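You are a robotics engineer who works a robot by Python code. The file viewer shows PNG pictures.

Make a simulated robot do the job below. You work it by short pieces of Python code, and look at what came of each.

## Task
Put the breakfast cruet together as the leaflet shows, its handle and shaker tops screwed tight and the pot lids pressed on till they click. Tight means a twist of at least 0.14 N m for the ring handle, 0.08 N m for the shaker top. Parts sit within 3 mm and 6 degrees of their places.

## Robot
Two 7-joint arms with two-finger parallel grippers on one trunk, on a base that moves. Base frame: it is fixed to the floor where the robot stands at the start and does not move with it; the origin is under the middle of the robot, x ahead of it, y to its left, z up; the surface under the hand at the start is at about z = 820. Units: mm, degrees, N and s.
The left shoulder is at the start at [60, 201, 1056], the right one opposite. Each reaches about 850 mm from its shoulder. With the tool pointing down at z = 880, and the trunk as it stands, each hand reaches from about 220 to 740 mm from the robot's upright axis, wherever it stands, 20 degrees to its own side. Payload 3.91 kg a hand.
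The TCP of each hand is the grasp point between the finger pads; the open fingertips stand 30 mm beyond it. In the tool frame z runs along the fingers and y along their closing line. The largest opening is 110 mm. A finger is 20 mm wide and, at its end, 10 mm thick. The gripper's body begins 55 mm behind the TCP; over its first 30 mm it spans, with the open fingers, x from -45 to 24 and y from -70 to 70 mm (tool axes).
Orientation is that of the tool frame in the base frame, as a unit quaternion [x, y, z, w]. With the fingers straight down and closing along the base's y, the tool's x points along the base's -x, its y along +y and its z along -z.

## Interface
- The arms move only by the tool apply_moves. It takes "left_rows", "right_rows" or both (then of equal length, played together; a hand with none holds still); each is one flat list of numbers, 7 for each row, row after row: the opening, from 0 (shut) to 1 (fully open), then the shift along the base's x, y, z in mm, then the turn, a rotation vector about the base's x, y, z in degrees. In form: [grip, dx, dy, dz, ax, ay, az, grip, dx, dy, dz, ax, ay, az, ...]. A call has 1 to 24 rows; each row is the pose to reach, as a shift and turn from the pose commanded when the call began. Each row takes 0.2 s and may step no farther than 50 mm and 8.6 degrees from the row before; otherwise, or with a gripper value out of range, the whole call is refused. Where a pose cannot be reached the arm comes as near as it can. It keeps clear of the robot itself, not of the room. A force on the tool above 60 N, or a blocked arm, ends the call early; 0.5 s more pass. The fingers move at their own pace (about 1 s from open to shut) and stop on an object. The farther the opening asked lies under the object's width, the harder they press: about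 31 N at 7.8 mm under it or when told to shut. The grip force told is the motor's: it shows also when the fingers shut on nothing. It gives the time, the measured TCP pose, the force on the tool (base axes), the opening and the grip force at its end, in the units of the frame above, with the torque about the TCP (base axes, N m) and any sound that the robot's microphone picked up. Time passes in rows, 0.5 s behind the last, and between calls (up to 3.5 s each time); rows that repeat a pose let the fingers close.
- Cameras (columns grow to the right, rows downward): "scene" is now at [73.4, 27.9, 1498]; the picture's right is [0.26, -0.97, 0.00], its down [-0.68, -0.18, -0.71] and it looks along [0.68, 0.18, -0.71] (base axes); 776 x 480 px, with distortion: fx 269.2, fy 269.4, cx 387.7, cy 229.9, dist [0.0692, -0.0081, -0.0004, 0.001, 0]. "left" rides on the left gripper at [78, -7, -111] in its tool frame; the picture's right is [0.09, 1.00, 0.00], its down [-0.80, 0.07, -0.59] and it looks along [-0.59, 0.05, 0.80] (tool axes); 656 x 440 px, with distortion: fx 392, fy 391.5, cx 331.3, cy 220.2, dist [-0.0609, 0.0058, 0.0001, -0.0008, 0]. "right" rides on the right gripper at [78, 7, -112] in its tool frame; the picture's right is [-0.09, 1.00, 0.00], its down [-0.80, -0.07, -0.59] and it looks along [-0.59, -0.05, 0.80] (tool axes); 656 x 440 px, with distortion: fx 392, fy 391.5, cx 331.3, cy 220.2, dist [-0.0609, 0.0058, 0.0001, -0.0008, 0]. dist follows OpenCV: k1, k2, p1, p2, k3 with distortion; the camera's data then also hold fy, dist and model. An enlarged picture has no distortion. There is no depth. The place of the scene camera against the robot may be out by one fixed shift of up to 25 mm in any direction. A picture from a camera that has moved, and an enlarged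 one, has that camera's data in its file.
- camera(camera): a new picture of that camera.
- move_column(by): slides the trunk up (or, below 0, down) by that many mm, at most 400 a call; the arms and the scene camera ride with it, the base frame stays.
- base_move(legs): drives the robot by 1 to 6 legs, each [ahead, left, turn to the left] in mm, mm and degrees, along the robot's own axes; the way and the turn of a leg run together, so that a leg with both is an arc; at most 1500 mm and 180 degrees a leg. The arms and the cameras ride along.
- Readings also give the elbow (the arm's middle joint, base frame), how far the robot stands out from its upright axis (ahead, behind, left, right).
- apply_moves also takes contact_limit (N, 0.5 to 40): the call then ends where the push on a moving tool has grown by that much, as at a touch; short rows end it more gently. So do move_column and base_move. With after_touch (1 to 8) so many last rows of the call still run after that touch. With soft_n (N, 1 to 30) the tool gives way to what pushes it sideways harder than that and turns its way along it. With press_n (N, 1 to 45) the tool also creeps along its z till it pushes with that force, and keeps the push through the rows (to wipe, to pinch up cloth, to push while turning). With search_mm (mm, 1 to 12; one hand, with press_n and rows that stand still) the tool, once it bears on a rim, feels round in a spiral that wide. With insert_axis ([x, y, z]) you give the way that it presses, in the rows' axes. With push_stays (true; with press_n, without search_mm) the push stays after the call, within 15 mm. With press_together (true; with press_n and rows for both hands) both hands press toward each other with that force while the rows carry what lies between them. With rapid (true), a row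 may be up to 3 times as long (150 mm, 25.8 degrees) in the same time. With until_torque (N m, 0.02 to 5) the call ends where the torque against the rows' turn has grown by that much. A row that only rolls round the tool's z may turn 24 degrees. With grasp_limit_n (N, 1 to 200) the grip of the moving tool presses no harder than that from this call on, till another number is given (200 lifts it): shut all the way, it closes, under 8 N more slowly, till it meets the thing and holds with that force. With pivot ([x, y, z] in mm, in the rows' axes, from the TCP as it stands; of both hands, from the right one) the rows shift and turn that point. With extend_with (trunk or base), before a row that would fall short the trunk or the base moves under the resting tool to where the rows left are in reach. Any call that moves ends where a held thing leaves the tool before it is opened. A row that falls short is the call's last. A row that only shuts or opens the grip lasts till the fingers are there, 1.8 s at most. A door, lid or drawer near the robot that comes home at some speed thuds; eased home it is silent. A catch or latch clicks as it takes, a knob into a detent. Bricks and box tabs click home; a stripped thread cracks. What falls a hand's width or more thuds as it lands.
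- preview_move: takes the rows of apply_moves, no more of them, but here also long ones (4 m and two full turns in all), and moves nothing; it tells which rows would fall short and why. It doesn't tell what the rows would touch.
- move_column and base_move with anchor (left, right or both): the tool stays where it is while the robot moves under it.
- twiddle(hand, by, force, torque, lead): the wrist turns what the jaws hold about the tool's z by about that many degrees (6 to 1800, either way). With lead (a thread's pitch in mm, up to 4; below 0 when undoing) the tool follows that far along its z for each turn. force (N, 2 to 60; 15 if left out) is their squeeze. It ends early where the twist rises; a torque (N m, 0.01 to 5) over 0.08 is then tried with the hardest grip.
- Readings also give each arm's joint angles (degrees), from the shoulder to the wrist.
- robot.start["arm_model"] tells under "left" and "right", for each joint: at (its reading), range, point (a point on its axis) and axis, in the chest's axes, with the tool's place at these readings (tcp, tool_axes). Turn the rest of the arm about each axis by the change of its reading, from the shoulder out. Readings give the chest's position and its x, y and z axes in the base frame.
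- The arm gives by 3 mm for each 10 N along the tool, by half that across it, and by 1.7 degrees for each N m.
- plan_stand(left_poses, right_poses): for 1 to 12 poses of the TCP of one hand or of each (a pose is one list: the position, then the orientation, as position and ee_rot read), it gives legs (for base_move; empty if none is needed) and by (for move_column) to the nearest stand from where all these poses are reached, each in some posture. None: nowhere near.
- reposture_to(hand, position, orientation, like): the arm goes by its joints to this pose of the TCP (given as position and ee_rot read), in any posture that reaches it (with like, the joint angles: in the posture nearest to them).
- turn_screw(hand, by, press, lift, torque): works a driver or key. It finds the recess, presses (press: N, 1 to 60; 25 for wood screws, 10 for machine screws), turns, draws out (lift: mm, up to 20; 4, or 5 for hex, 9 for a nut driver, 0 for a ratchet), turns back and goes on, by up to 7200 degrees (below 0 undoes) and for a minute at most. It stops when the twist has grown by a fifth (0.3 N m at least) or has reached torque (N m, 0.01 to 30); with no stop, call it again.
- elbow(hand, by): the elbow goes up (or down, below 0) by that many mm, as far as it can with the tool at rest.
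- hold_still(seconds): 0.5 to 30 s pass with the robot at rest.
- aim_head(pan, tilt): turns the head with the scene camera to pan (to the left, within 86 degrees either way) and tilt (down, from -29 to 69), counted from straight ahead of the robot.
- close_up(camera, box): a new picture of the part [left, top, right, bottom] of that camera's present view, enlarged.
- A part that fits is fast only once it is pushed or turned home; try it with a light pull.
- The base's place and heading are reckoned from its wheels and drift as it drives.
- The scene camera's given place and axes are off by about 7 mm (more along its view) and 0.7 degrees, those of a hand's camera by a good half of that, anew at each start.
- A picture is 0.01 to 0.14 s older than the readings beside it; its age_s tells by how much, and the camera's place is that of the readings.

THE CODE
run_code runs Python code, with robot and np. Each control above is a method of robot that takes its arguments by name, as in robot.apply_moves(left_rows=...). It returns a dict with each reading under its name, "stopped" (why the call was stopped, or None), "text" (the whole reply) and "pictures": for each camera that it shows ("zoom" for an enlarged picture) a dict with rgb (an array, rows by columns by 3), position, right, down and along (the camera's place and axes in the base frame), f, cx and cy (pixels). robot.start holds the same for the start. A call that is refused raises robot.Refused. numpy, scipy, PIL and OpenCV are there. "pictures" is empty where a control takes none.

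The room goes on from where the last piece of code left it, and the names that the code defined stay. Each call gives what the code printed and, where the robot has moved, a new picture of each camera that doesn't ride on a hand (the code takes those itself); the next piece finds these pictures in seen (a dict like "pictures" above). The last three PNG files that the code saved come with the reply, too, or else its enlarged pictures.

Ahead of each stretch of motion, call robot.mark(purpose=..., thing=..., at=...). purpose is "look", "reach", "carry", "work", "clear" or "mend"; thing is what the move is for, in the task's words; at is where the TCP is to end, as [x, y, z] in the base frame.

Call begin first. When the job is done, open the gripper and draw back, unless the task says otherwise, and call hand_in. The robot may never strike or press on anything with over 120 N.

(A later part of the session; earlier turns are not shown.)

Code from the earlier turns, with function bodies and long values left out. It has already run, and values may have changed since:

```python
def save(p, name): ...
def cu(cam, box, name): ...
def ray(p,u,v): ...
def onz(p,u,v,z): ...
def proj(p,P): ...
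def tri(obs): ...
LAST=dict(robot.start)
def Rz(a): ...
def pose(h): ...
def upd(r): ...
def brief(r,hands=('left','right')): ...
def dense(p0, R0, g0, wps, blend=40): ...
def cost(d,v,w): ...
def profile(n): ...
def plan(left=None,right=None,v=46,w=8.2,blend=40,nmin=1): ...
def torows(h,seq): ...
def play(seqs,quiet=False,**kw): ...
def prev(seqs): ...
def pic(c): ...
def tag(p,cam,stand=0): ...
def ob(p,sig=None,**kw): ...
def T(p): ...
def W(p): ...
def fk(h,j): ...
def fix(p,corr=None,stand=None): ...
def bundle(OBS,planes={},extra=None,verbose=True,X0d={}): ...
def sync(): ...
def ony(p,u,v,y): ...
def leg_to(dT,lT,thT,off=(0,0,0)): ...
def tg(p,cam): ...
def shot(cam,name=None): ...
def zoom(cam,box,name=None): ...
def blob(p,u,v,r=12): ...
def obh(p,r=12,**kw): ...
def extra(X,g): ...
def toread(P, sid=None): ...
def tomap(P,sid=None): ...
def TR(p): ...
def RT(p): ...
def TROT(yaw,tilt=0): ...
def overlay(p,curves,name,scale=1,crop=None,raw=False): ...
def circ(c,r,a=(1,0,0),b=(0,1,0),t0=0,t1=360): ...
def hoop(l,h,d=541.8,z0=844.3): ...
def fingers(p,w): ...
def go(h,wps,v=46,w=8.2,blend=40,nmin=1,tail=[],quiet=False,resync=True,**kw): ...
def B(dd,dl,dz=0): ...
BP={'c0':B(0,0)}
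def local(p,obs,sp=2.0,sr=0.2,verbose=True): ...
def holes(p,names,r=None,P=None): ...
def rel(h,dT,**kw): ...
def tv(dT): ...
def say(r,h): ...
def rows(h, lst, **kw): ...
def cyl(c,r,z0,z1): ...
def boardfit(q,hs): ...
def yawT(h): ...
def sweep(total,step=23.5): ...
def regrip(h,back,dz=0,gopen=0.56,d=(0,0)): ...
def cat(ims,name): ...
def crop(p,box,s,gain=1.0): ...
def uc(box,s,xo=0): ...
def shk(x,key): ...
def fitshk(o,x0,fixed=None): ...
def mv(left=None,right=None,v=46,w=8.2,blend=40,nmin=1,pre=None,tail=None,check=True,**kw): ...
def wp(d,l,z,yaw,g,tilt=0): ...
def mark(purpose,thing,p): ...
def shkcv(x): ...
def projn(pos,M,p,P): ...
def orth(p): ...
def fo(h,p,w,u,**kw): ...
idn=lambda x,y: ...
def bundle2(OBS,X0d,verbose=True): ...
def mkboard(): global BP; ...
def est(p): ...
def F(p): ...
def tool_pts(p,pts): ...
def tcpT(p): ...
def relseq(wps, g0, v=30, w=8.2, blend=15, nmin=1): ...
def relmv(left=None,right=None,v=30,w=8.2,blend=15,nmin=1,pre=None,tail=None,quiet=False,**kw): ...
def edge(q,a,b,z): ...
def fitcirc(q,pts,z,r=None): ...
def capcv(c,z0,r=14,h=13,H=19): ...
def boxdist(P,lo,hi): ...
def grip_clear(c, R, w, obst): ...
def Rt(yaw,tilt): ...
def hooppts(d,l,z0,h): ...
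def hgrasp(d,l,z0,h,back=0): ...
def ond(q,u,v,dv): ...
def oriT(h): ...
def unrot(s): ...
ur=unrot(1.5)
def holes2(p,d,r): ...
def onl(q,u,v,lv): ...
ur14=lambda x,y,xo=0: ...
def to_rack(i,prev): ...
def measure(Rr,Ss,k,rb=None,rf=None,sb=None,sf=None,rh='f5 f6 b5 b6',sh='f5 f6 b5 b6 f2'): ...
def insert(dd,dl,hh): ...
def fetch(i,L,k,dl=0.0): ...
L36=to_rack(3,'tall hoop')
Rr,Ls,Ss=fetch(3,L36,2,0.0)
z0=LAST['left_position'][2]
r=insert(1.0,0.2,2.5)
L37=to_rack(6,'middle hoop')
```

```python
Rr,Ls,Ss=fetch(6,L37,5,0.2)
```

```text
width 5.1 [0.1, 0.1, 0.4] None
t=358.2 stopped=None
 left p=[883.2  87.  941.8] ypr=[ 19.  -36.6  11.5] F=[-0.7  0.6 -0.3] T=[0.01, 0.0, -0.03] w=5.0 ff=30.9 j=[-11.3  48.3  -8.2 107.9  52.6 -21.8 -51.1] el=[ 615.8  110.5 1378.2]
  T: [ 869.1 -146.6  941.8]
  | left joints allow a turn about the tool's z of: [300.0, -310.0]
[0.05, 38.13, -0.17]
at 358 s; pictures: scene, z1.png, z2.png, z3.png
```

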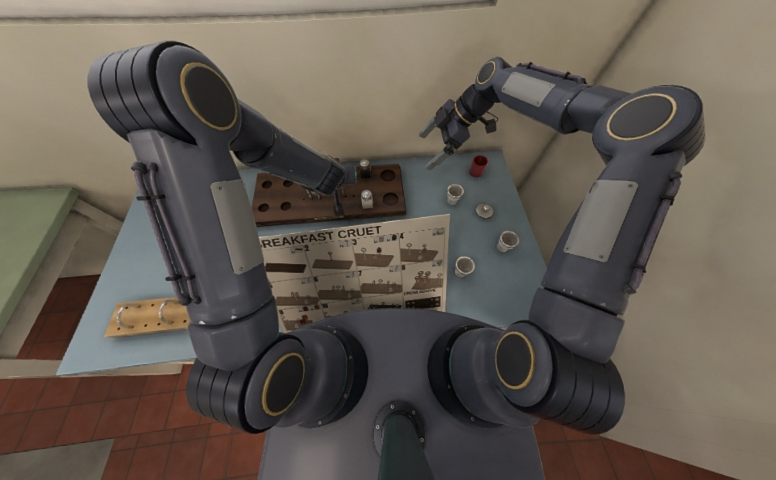

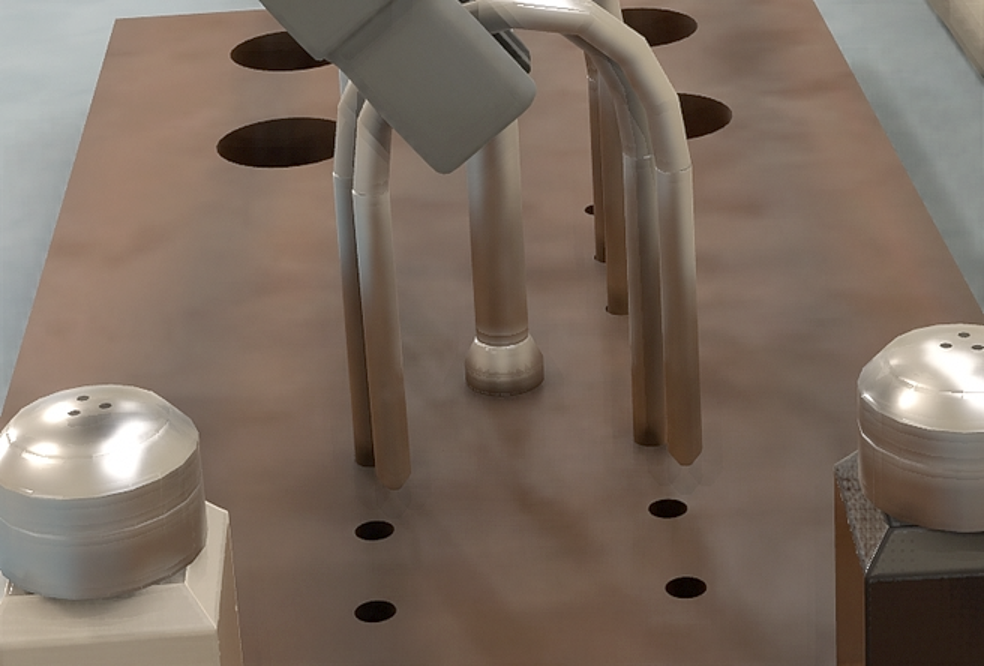

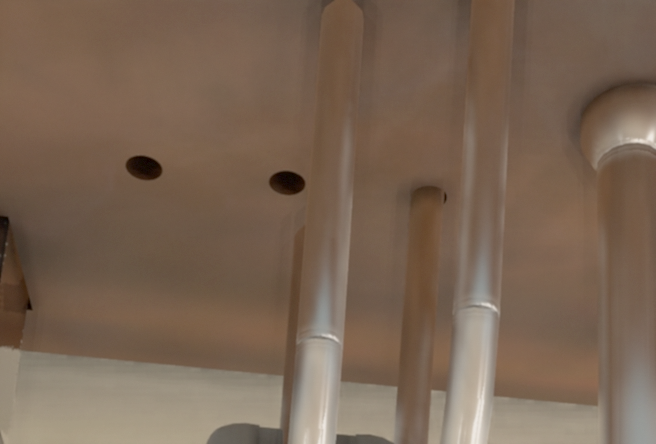

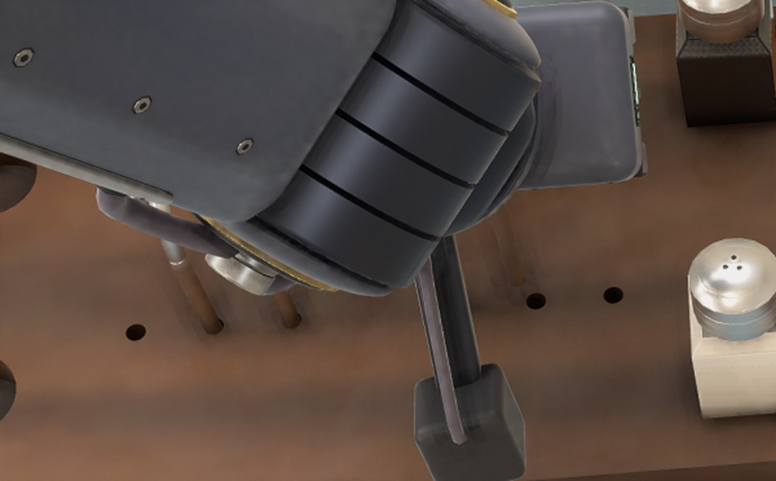

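```python
measure(Rr,Ss,5,rb=(686,465),rf=(395,490),sf=(519,286),sh='f5 f6 f1')
ql=local(Ls,holes(Ls,'b5 b6'.split()),sp=1.5,sr=0.15)
print('front leg by hand cam',ond(ql,341,30,BP['f5'][0]+3)-BP['f5'],ond(ql,320,340,BP['f5'][0]+3)-BP['f5'],'back left edge',ond(ql,296,240,BP['b5'][0]+3)-BP['b5'])
```

```text
local right dpos [-0.9 -0.7 -0.2] drot [-0.07, -0.02, 0.08] rms px 0.14 raw offset on plane [1.5 2.2 0. ]
local scene dpos [-0.   0.1  0.1] drot [0.02, 0.0, 0.0] rms px 0.15 raw offset on plane [-0.1 -0.4  0. ]
b5 side [3.4 0.  8. ]
f5 tri [3.7 5.  4.5] [0.3, 0.3]
f5 side [4.  0.  7.4]
f5 scene [array([4.4, 5.1, 3. ]), array([3. , 4.8, 5. ]), array([1.6, 4.5, 7. ])]
local left dpos [-1.4  0.5 -0.3] drot [0.01, 0.05, 0.01] rms px 0.10 raw offset on plane [ 2.1 -0.6  0. ]
front leg by hand cam [ 3.   4.8 11. ] [ 3.   4.7 59.3] back left edge [3.  2.5 9.6]
at 358 s; pictures: none, as the robot has not moved
```

```python
z0=LAST['left_position'][2]
r=rows('left',[(0,[-2,-3,0]),(0,[-3.5,-4.9,0])]+[(0,[-3.5,-4.9,-z]) for z in (1,3,6,10,14,16,18,20,22,24)],contact_limit=6); print('went down',z0-r['left_position'][2])
R_=zoom('right',[290,125,390,225]); crop(R_,(0,0,656,444),1.2,1.3).rotate(180).save('z1.png')
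```

```text
t=361.4 stopped=stopped in row 12 (left hand): the force on the tool changed by as much as was asked; the commanded pose now lies on the row's line, as far along as the tool got
 left p=[881.7  78.  923.3] ypr=[ 18.7 -36.7  11.4] F=[-0.8  0.8 -1. ] T=[0.06, 0.01, -0.03] w=5.1 ff=31.1 j=[ -9.8  51.5  -6.1 107.6  48.9 -24.6 -47.6] el=[ 629.5  113.  1360.6]
  T: [ 865.3 -154.9  923.3]
  | left joints allow a turn about the tool's z of: [300.0, -300.0]
  | stopped in row 12 (left hand): the force on the tool changed by as much as was asked; the commanded pose now lies on the row's line, as far along as the tool got
went down 18.5
at 361 s; pictures: scene, z1.png
```

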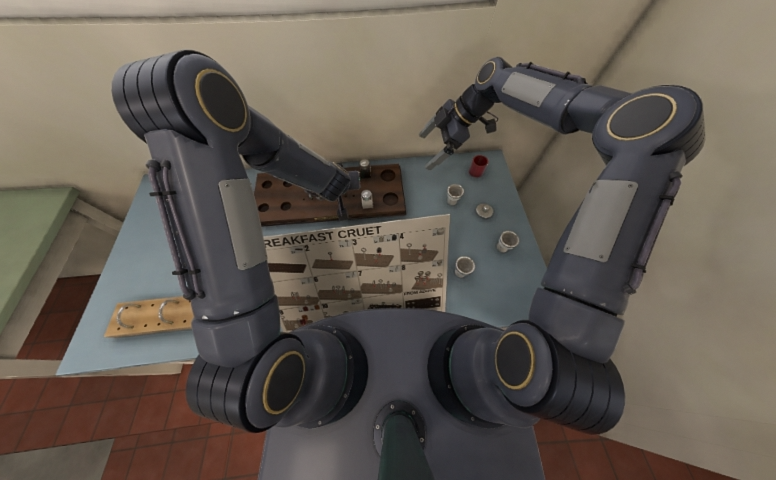

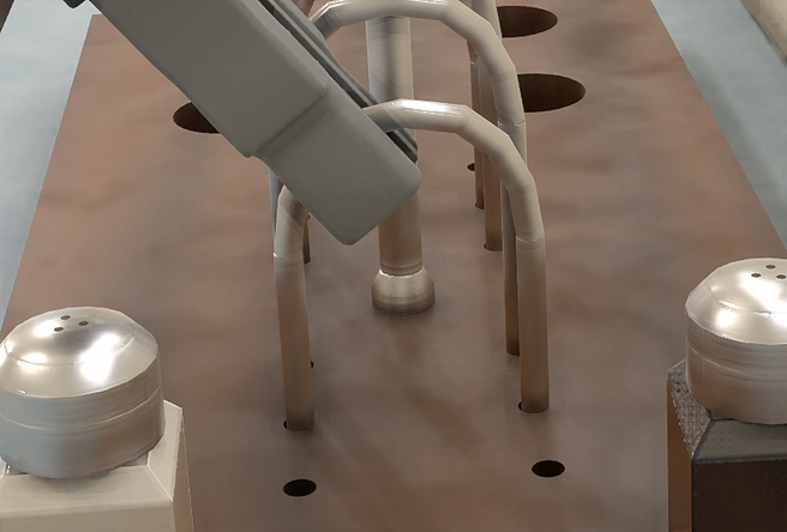

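```python
L38=to_rack(2,'middle hoop')
S38=zoom('scene',[290,150,370,215],'z2.png')
```

```text
t=362.9 stopped=None
 left p=[864.2  71.4 946.8] ypr=[ 18.6 -36.7  11.3] F=[-0.1  1.  -0.3] T=[0.01, 0.0, -0.02] w=11.2 ff=0.0 j=[-13.   46.6  -7.4 112.1  52.  -24.4 -48.9] el=[ 608.5  104.2 1384.7]
  T: [ 846.6 -156.7  946.8]
  | left joints allow a turn about the tool's z of: [300.0, -300.0]
t=367.8 stopped=None
 left p=[386.  493.5 928.9] ypr=[ 19.5 -36.4  11.8] F=[-0.4  0.6 -0.6] T=[-0.04, 0.0, 0.01] w=18.2 ff=0.1 j=[ 112.4   35.1   25.2   93.9   40.1   41.4 -123.7] el=[ 256.2  276.9 1344.5]
  T: [495.9 376.1 928.9]
  | left joints allow a turn about the tool's z of: [70.0, -310.0]
  elbowT [ 313.8  201.1 1344.5] yawT 4.3
[0.35, 38.04, -0.02]
[495.5 375.9 929.2] [497.7 373.8 927.4]
at 368 s; pictures: scene, z1.png, z2.png
```

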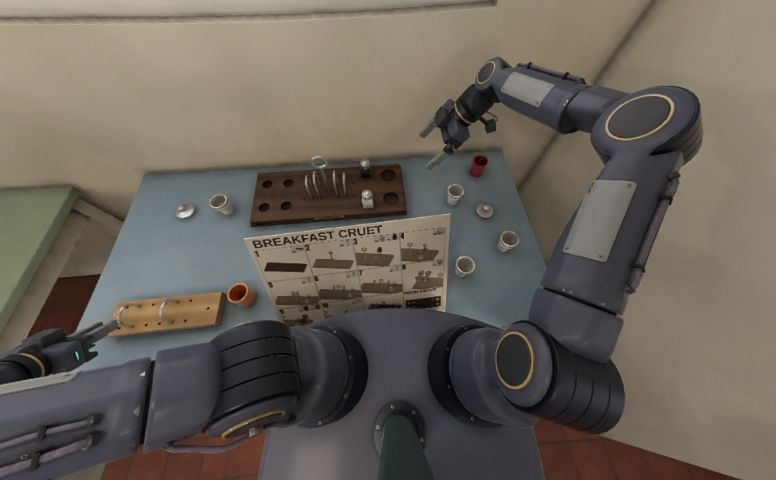

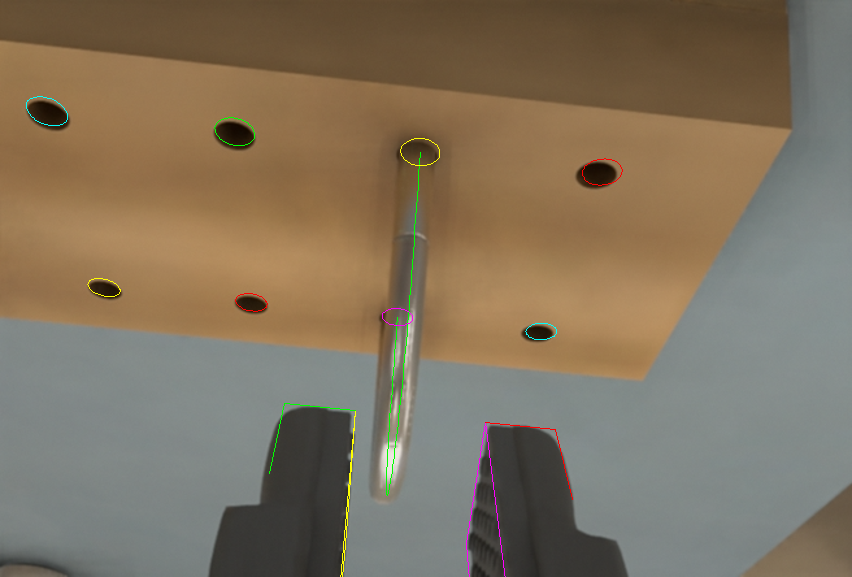

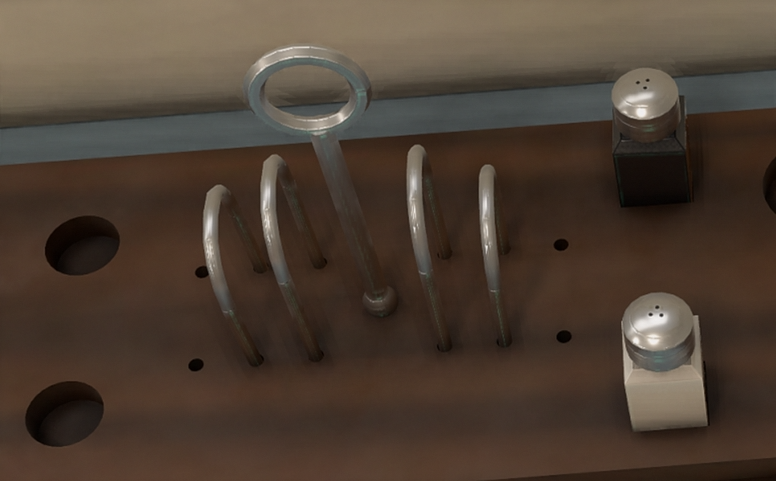

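```python
Rr,Ls,Ss=fetch(2,L38,1,-0.2)
```

```text
width 5.3 [-0.3, -0.4, -0.7] None
t=374.4 stopped=None
 left p=[846.1 209.6 926.3] ypr=[ 19.4 -36.2  12.1] F=[ 0.4  0.7 -0.8] T=[0.01, -0.02, -0.01] w=5.2 ff=30.8 j=[ 21.4  43.7   9.5 109.1  41.3 -21.4 -64.2] el=[ 562.2  237.4 1348.3]
  T: [865.4 -18.6 926.3]
  | left joints allow a turn about the tool's z of: [280.0, -320.0]
[0.06, 37.87, 0.48]
at 374 s; pictures: scene, z1.png, z2.png, z3.png
```

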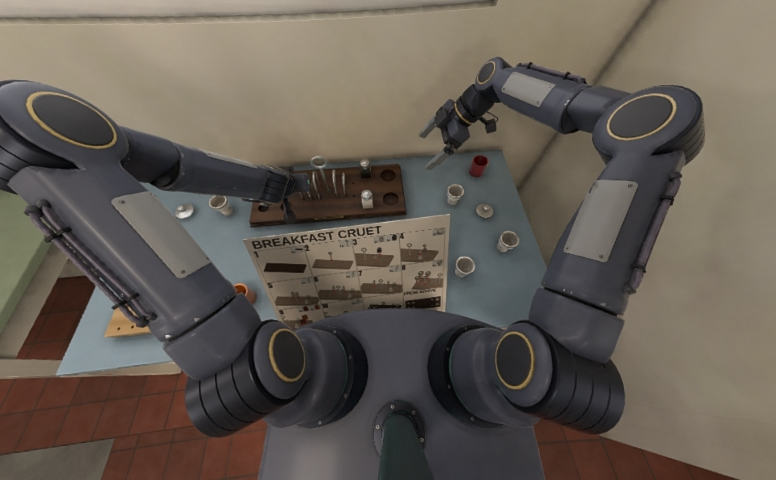

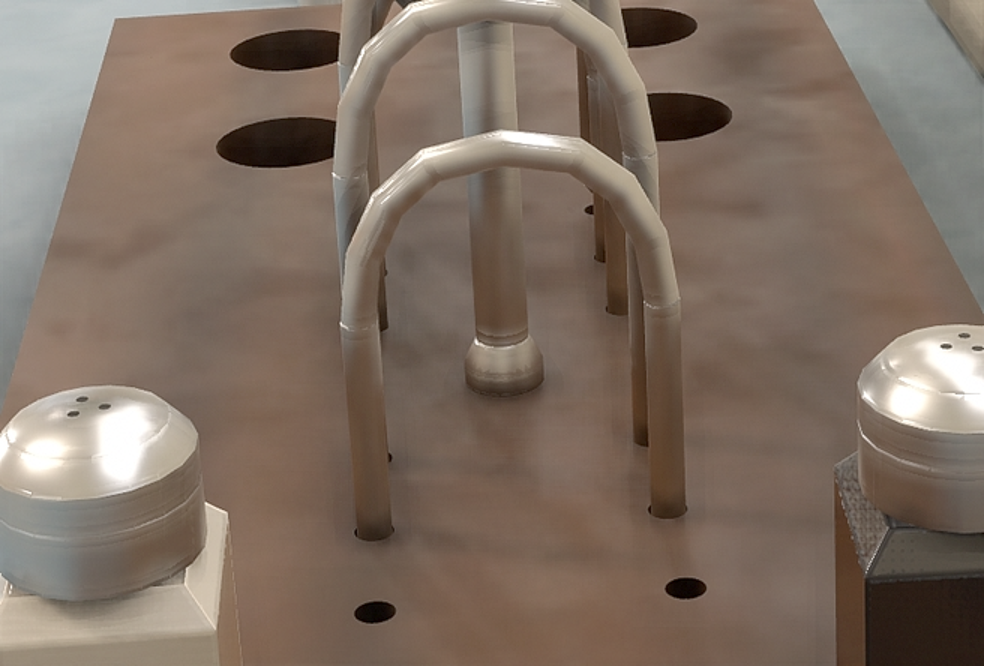

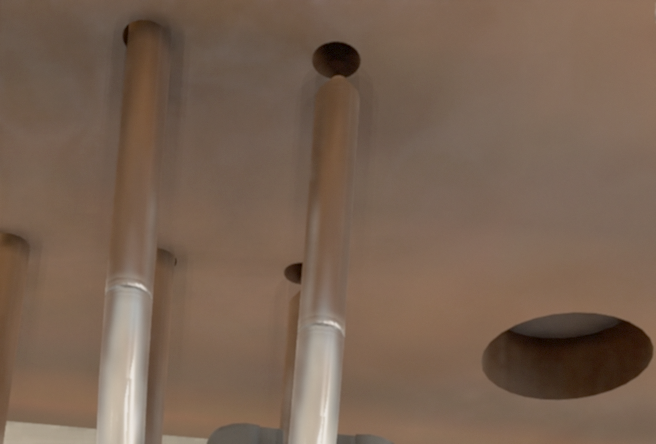

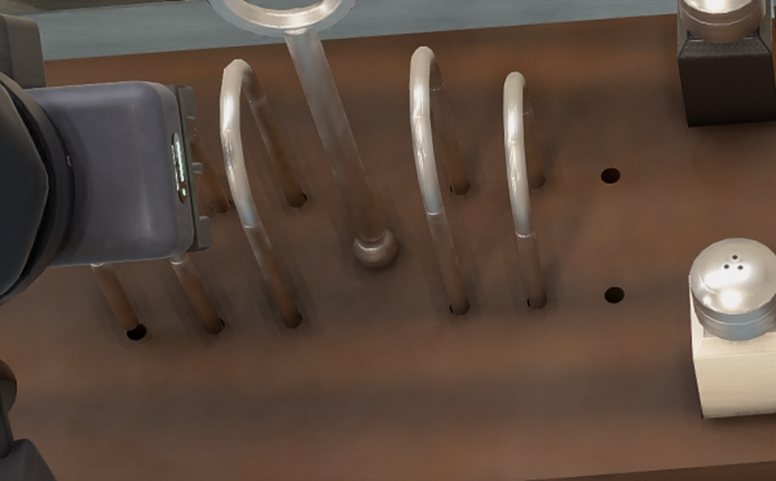

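```python
qs=local(Ss,holes(Ss,'f6 b6'.split())); ql=local(Ls,[(BP['f1'],(337,60))],sp=1.5,sr=0.1); qr=local(Rr,holes(Rr,'f6 b6'.split(),r=17))
t=tri([(ql,339,75),(qs,133,330)]); print(T(t[0])-BP['f1'],t[1])
print('side, back leg left edge',onl(qr,*ur(580,120),BP['b1'][1])-BP['b1'])
for dd in(-2,-1,0): print(ond(ql,339,75,BP['f1'][0]+dd)-BP['f1'])
z0=LAST['left_position'][2]
r=insert(1.0,-0.2,3.0); print('went down',z0-r['left_position'][2])
```

```text
local scene dpos [-0.   0.1  0. ] drot [0.01, -0.0, 0.03] rms px 0.14 raw offset on plane [-0.1 -0.5  0. ]
local left dpos [-0.5  1.  -0.5] drot [0.01, 0.01, 0.01] rms px 0.01 raw offset on plane [ 1.1 -1.   0. ]
local right dpos [-0.3 -0.6 -0.4] drot [-0.05, -0.0, 0.02] rms px 0.06 raw offset on plane [0.5 1.9 0. ]
[-1.9  0.1  4. ] [0.2, 0.2]
side, back leg left edge [-3.2  0.  21.3]
[-2.   0.2  4.3]
[-1.   0.3  3.4]
[0.  0.4 2.4]
t=376.0 stopped=stopped in row 5 (left hand): the force on the tool changed by as much as was asked; the commanded pose now lies on the row's line, as far along as the tool got
 left p=[845.9 212.1 923.7] ypr=[ 19.4 -36.3  12. ] F=[ 0.8 -0.3 -0.4] T=[0.0, 0.01, -0.01] w=5.2 ff=30.7 j=[ 21.8  44.1   9.6 108.8  40.4 -21.5 -63.7] el=[ 562.5  233.2 1344.5]
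  T: [865.9 -16.1 923.7]
  | left joints allow a turn about the tool's z of: [280.0, -320.0]
  | stopped in row 5 (left hand): the force on the tool changed by as much as was asked; the commanded pose now lies on the row's line, as far along as the tool got
went down 2.599999999999909
at 376 s; pictures: scene, z1.png
```

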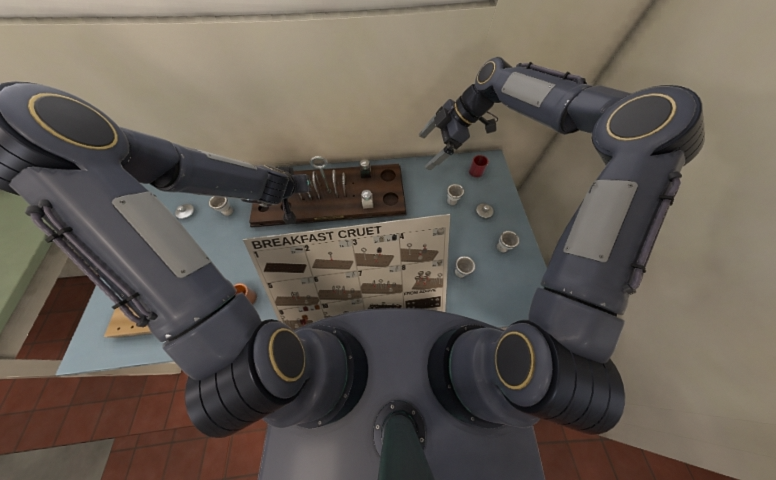

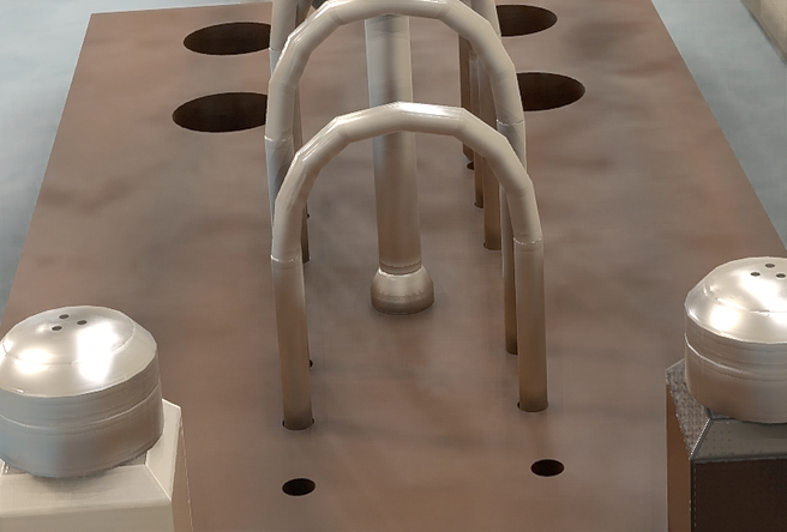

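```python
Ls=zoom('left',[235,0,455,148]); Ss=zoom('scene',[290,180,330,205]); crop(Ls,(200,0,500,350),2,1.5).save('z2.png'); crop(Ss,(0,0,776,481),1,1.5).save('z3.png')
```

```text
at 376 s; pictures: z2.png, z3.png
```

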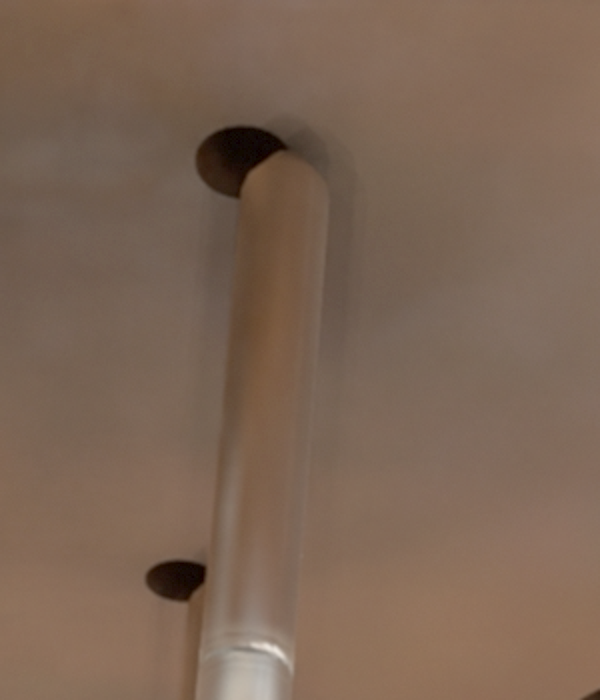

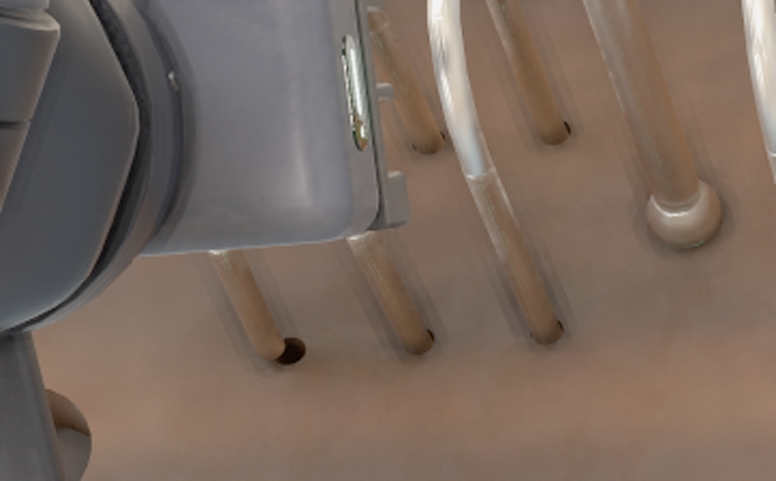

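```python
z0=LAST['left_position'][2]
r=rows('left',[(0,[0.6,-1.3,0.8]),(0,[1.2,-2.7,0.6]),(0,[1.2,-2.7,0])]+[(0,[1.2,-2.7,-z]) for z in (2,5,9,12,14,16,18,20)],contact_limit=6); print('went down',z0-r['left_position'][2])
Ls=zoom('left',[235,0,455,148]); crop(Ls,(0,0,656,444),1,1.5).save('z2.png')
```

```text
t=378.0 stopped=stopped in row 7 (left hand): the force on the tool changed by as much as was asked; the commanded pose now lies on the row's line, as far along as the tool got
 left p=[848.3 207.7 920.6] ypr=[ 19.3 -36.3  12.1] F=[ 0.4 -0.2 -0.9] T=[0.02, 0.0, -0.03] w=5.2 ff=31.1 j=[ 21.4  44.7   9.4 108.5  40.2 -21.8 -63.3] el=[ 566.6  235.  1341.9]
  T: [867.1 -21.  920.6]
  | left joints allow a turn about the tool's z of: [280.0, -320.0]
  | stopped in row 7 (left hand): the force on the tool changed by as much as was asked; the commanded pose now lies on the row's line, as far along as the tool got
went down 3.1000000000000227
at 378 s; pictures: scene, z2.png
```

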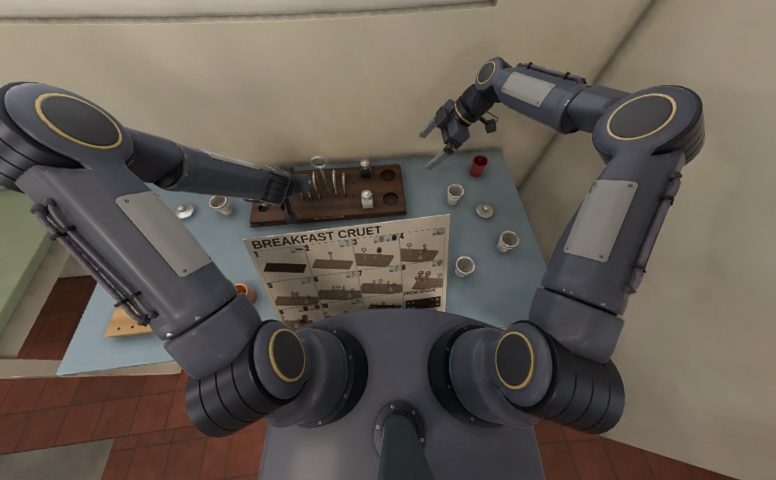

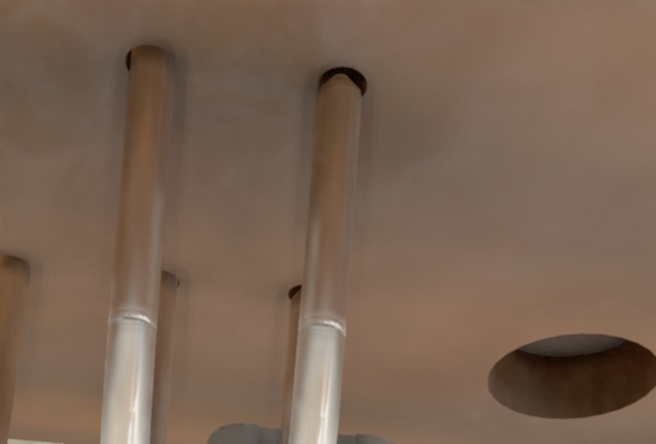

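```python
Ss=zoom('scene',[290,180,330,205]); Rr=zoom('right',[305,165,375,210]); Lz=zoom('left',[310,5,390,115])
crop(Ss,(150,200,500,450),2,1.5).save('z1.png'); crop(Rr,(0,0,656,444),1.3,1.5).rotate(180).save('z2.png'); crop(Lz,(100,0,560,444),1.5,1.8).save('z3.png')
```

```text
at 378 s; pictures: z1.png, z2.png, z3.png
```

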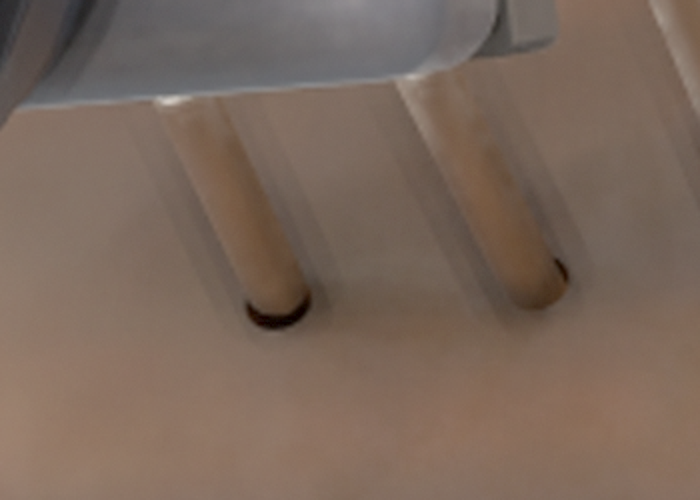

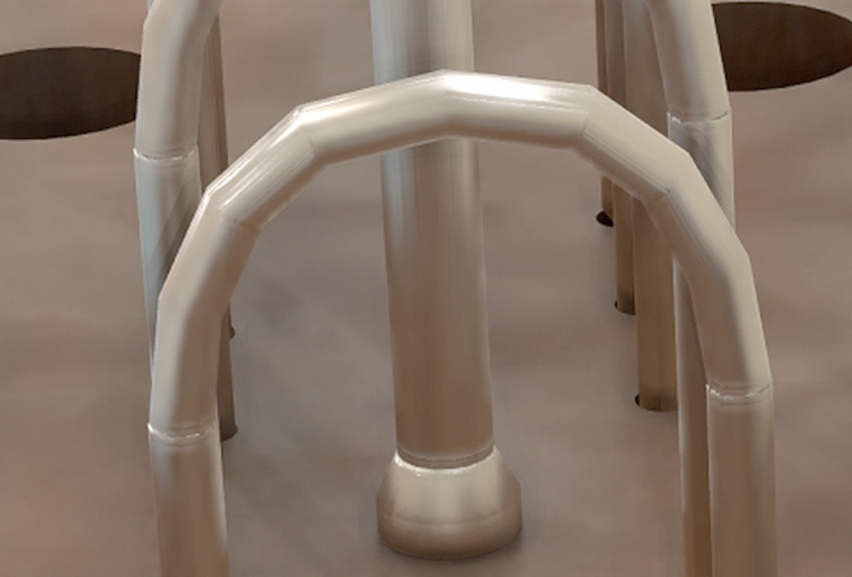

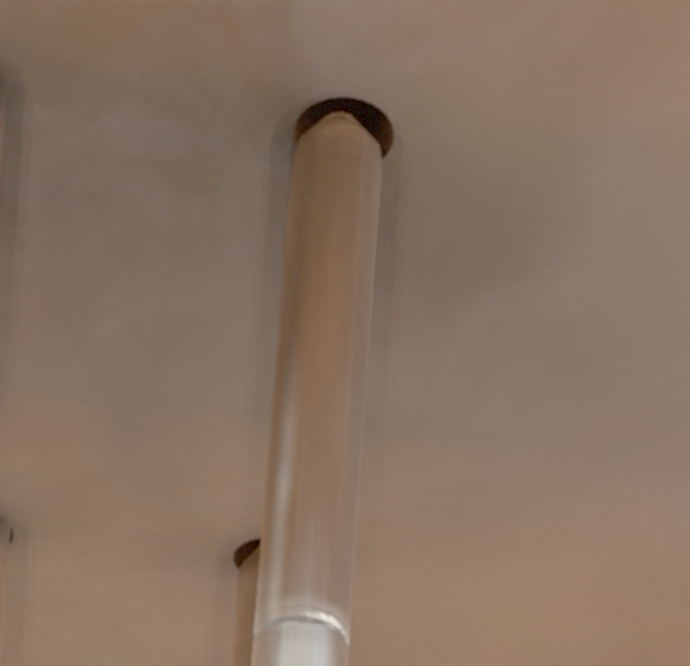

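```python
z0=LAST['left_position'][2]
r=rows('left',[(0,[-0.7,0.2,0])]+[(0,[-0.7,0.2,-z]) for z in (2,5,8,11,13,15,17,19)],contact_limit=8); print('went down',z0-r['left_position'][2])
Ls=zoom('left',[235,0,455,148]); crop(Ls,(0,0,656,444),1,1.5).save('z2.png')
```

```text
t=380.4 stopped=stopped in row 9 (left hand): the force on the tool changed by as much as was asked; the commanded pose now lies on the row's line, as far along as the tool got
 left p=[848.5 207.8 906.8] ypr=[ 19.1 -36.5  12.1] F=[ 0.2  0.7 -0.6] T=[0.01, 0.03, -0.01] w=5.2 ff=31.4 j=[ 23.   46.9  10.7 108.2  36.9 -23.6 -61.6] el=[ 569.5  242.7 1330.5]
  T: [867.3 -20.9 906.8]
  | left joints allow a turn about the tool's z of: [280.0, -320.0]
  | stopped in row 9 (left hand): the force on the tool changed by as much as was asked; the commanded pose now lies on the row's line, as far along as the tool got
went down 13.800000000000068
at 380 s; pictures: scene, z2.png
```

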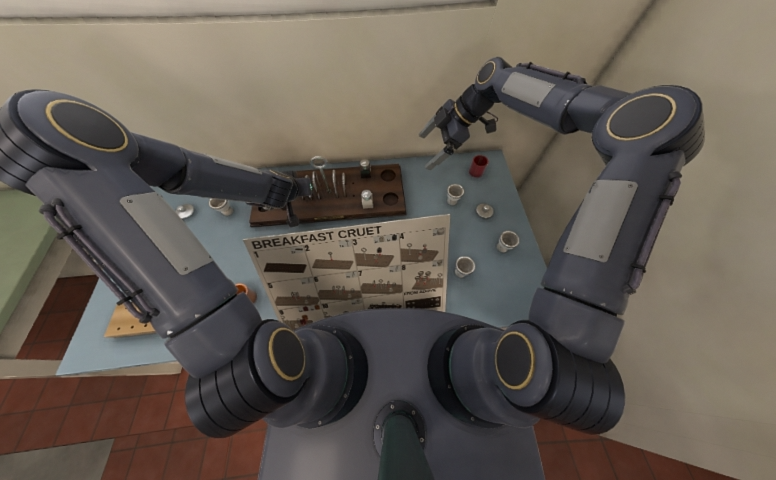

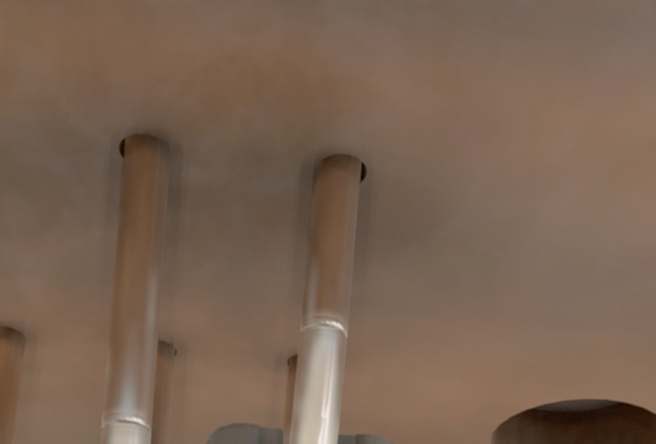

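```python
L39=to_rack(5,'low hoop')
```

```text
t=381.9 stopped=None
 left p=[830.5 204.8 935.2] ypr=[ 19.1 -36.3  12.2] F=[0.8 0.6 0.1] T=[0.0, 0.0, -0.05] w=11.0 ff=0.0 j=[ 21.6  41.    9.7 113.   39.  -22.5 -61.7] el=[ 548.   233.9 1362.8]
  T: [849.1 -19.1 935.2]
  | left joints allow a turn about the tool's z of: [280.0, -320.0]
t=385.5 stopped=None
 left p=[410.2 405.2 927.5] ypr=[ 19.  -36.5  11.6] F=[-0.2 -0.2 -0.2] T=[0.03, -0.01, -0.01] w=17.9 ff=0.1 j=[ 108.3   27.    17.2  114.2   60.9   37.1 -145.8] el=[ 284.   261.6 1383.1]
  T: [496.1 284.6 927.5]
  | left joints allow a turn about the tool's z of: [40.0, -320.0]
  elbowT [ 336.7  179.1 1383.1] yawT 3.8
[-0.01, 38.04, -0.01]
[496.3 284.2 927.7] [497.7 283.5 927.4]
at 385 s; pictures: scene, z1.png
```

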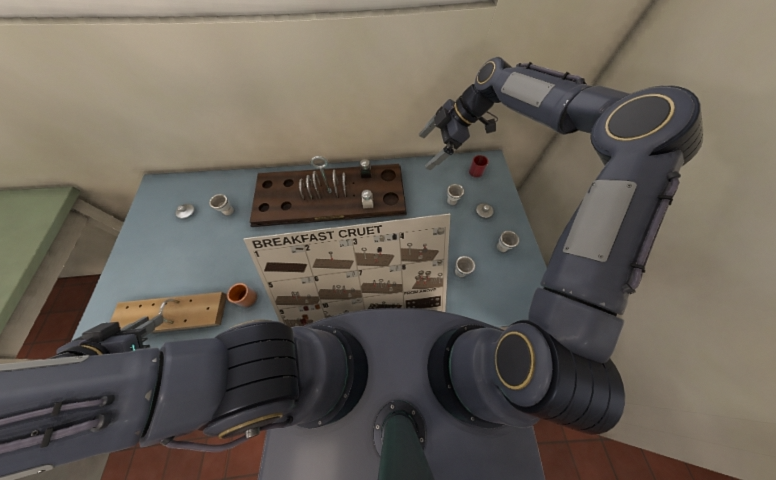

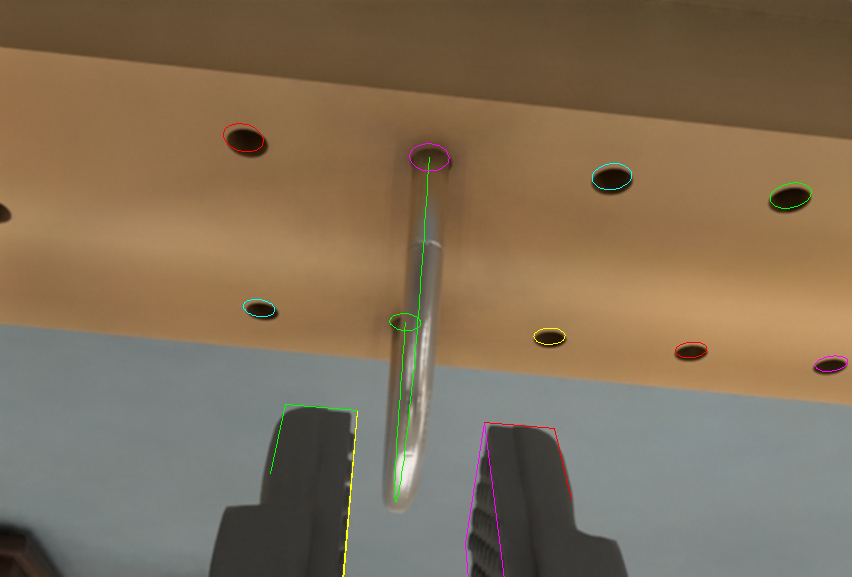

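```python
Rr,Ls,Ss=fetch(5,L39,6,0.2)
```

```text
width 5.2 [-0.6, 0.0, 0.1] None
t=392.1 stopped=None
 left p=[888.4  54.  926.8] ypr=[ 19.  -36.5  11.6] F=[-0.6 -0.4 -0.6] T=[0.0, -0.01, -0.02] w=5.1 ff=31.3 j=[-17.4  53.  -11.  106.2  53.9 -22.5 -46.3] el=[ 632.    75.7 1365.3]
  T: [ 865.4 -179.8  926.8]
  | left joints allow a turn about the tool's z of: [300.0, -300.0]
[-0.01, 38.04, -0.01]
at 392 s; pictures: scene, z1.png, z2.png, z3.png
```

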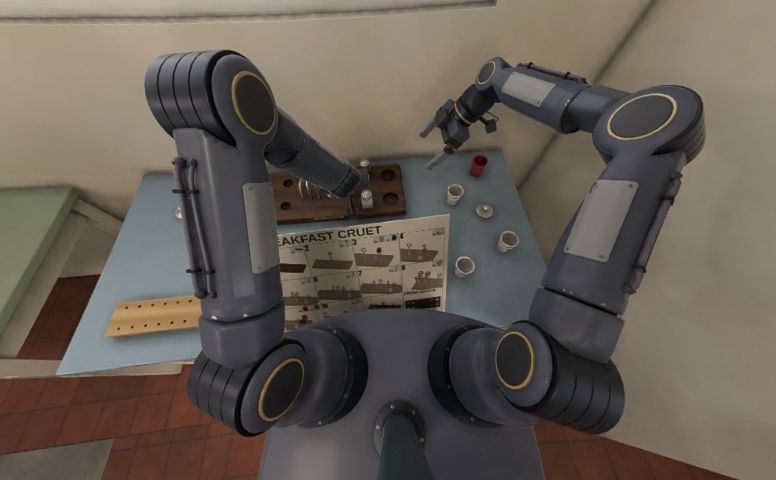

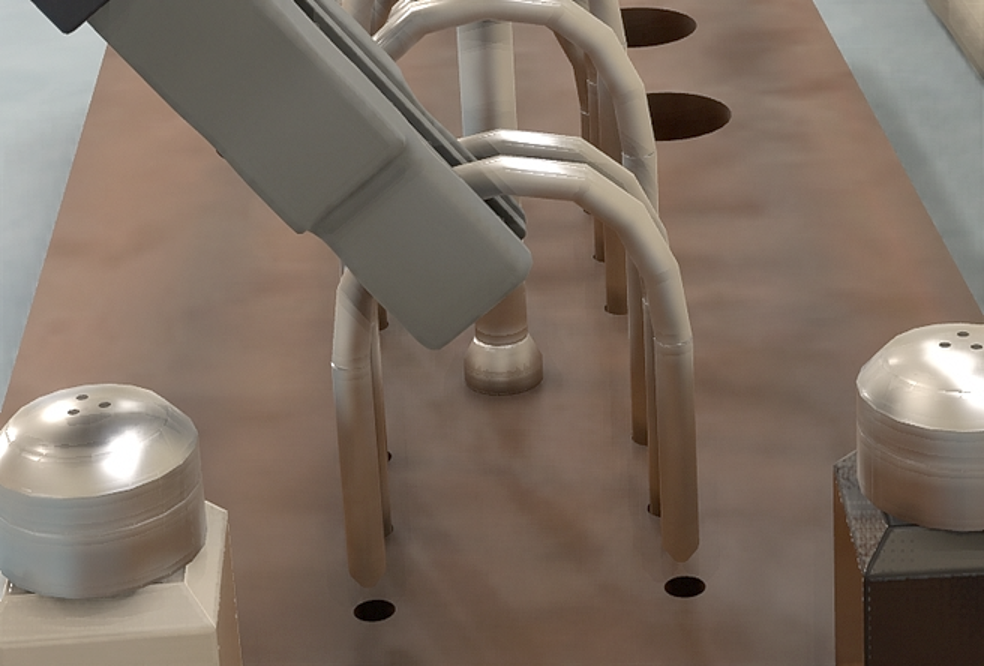

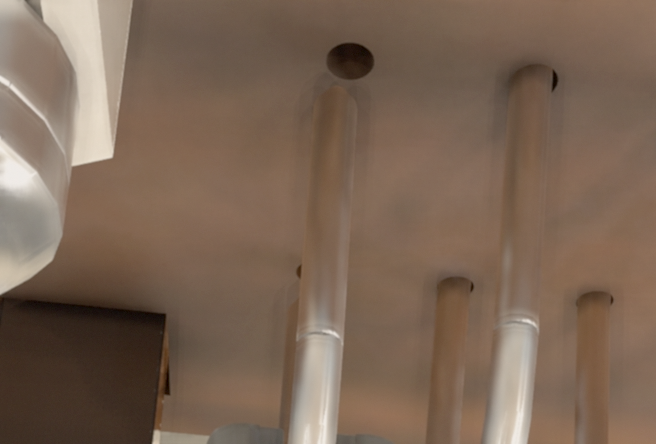

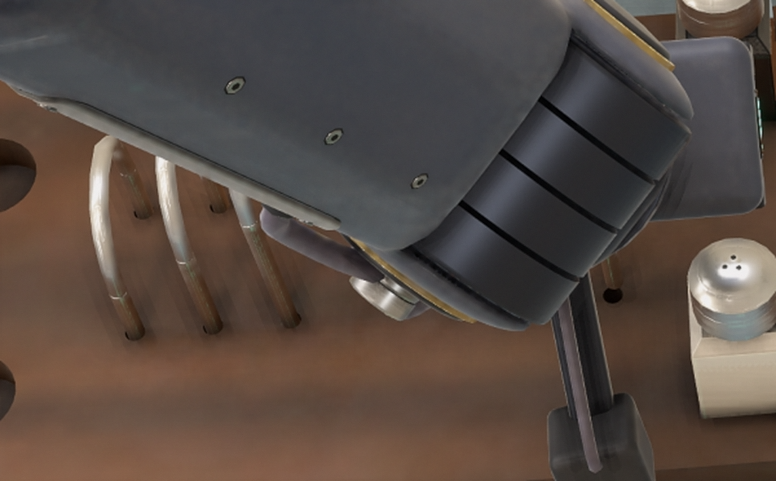

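```python
ql=local(Ls,holes(Ls,['f6']),sp=1.5,sr=0.1); qr=local(Rr,holes(Rr,'f6 b6'.split(),r=17))
t=tri([(ql,336,84),(qr,*ur(367,587))]); e=T(t[0])-BP['f6']; print(e,t[1]); print(onl(qr,*ur(680,562),BP['b6'][1]+e[1])-BP['b6'])
r=rows('left',[(0,[-e[0],-e[1]*0.6,-(e[2]-1)*0.5]),(0,[-e[0],-e[1]*0.6,-(e[2]-1)])])
Ls=zoom('left',[235,0,455,148]); Rr=zoom('right',[290,125,390,225]); crop(Ls,(0,0,656,444),1,1.5).save('z2.png'); crop(Rr,(0,0,656,444),1.5,1.3).rotate(180).save('z1.png')
```

```text
local left dpos [-1.   1.1 -1. ] drot [0.0, 0.02, 0.01] rms px 0.01 raw offset on plane [ 2.2 -1.   0. ]
local right dpos [-0.4 -0.5 -0.1] drot [-0.03, -0.0, 0.03] rms px 0.07 raw offset on plane [0.7 1.  0. ]
[-0.8 -1.7  5.2] [0.2, 0.2]
[-0.7 -1.7  5.5]
t=392.9 stopped=None
 left p=[889.2  55.4 922.5] ypr=[ 18.8 -36.5  11.3] F=[-0.1 -0.1 -1.4] T=[0.04, 0.05, -0.01] w=5.1 ff=31.6 j=[-16.6  53.6 -10.5 105.9  52.8 -22.9 -45.7] el=[ 634.2   79.  1364.2]
  T: [ 866.6 -178.7  922.5]
  | left joints allow a turn about the tool's z of: [300.0, -300.0]
at 393 s; pictures: scene, z2.png, z1.png
```

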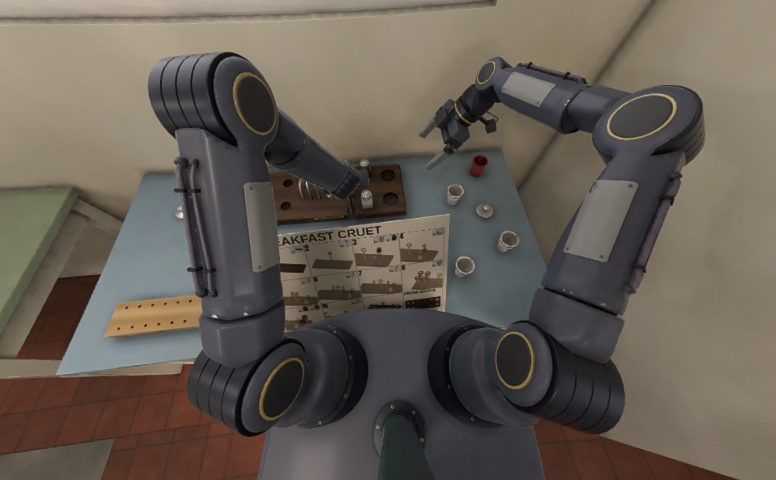

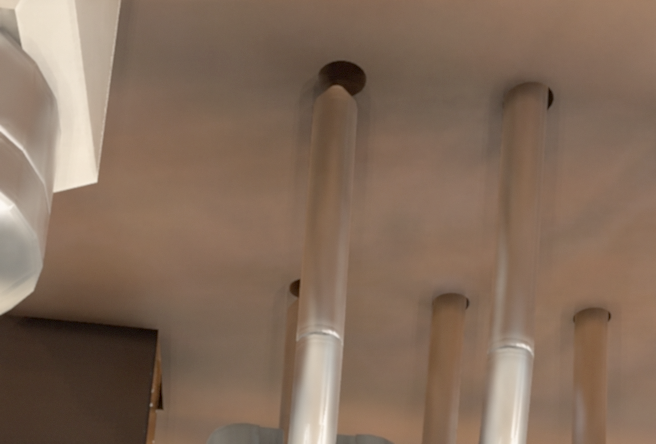

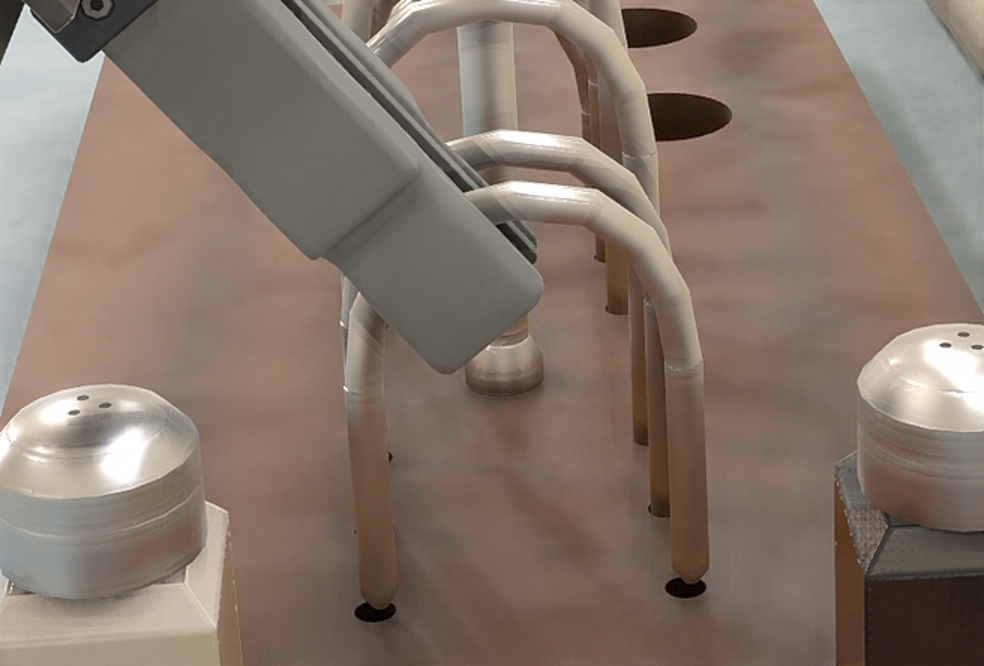

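```python
z0=LAST['left_position'][2]
r=rows('left',[(0,[-0.6,0.4,-z]) for z in (1,3,6,9,12,14,16,18,20,22)],contact_limit=9); print('went down',z0-r['left_position'][2])
Rr=zoom('right',[290,125,390,225]); crop(Rr,(0,0,656,444),1.2,1.3).rotate(180).save('z1.png')
```

```text
t=395.5 stopped=stopped in row 10 (left hand): the force on the tool changed by as much as was asked; the commanded pose now lies on the row's line, as far along as the tool got
 left p=[888.8  56.5 907.3] ypr=[ 19.2 -36.4  11.5] F=[ 0.6 -1.1 -0.2] T=[-0.08, -0.02, -0.01] w=5.1 ff=30.9 j=[-14.3  55.6  -8.8 105.5  49.1 -24.5 -43.1] el=[ 641.2   83.2 1351.2]
  T: [ 866.5 -177.5  907.3]
  | left joints allow a turn about the tool's z of: [300.0, -300.0]
  | stopped in row 10 (left hand): the force on the tool changed by as much as was asked; the commanded pose now lies on the row's line, as far along as the tool got
went down 15.200000000000045
at 395 s; pictures: scene, z1.png
```

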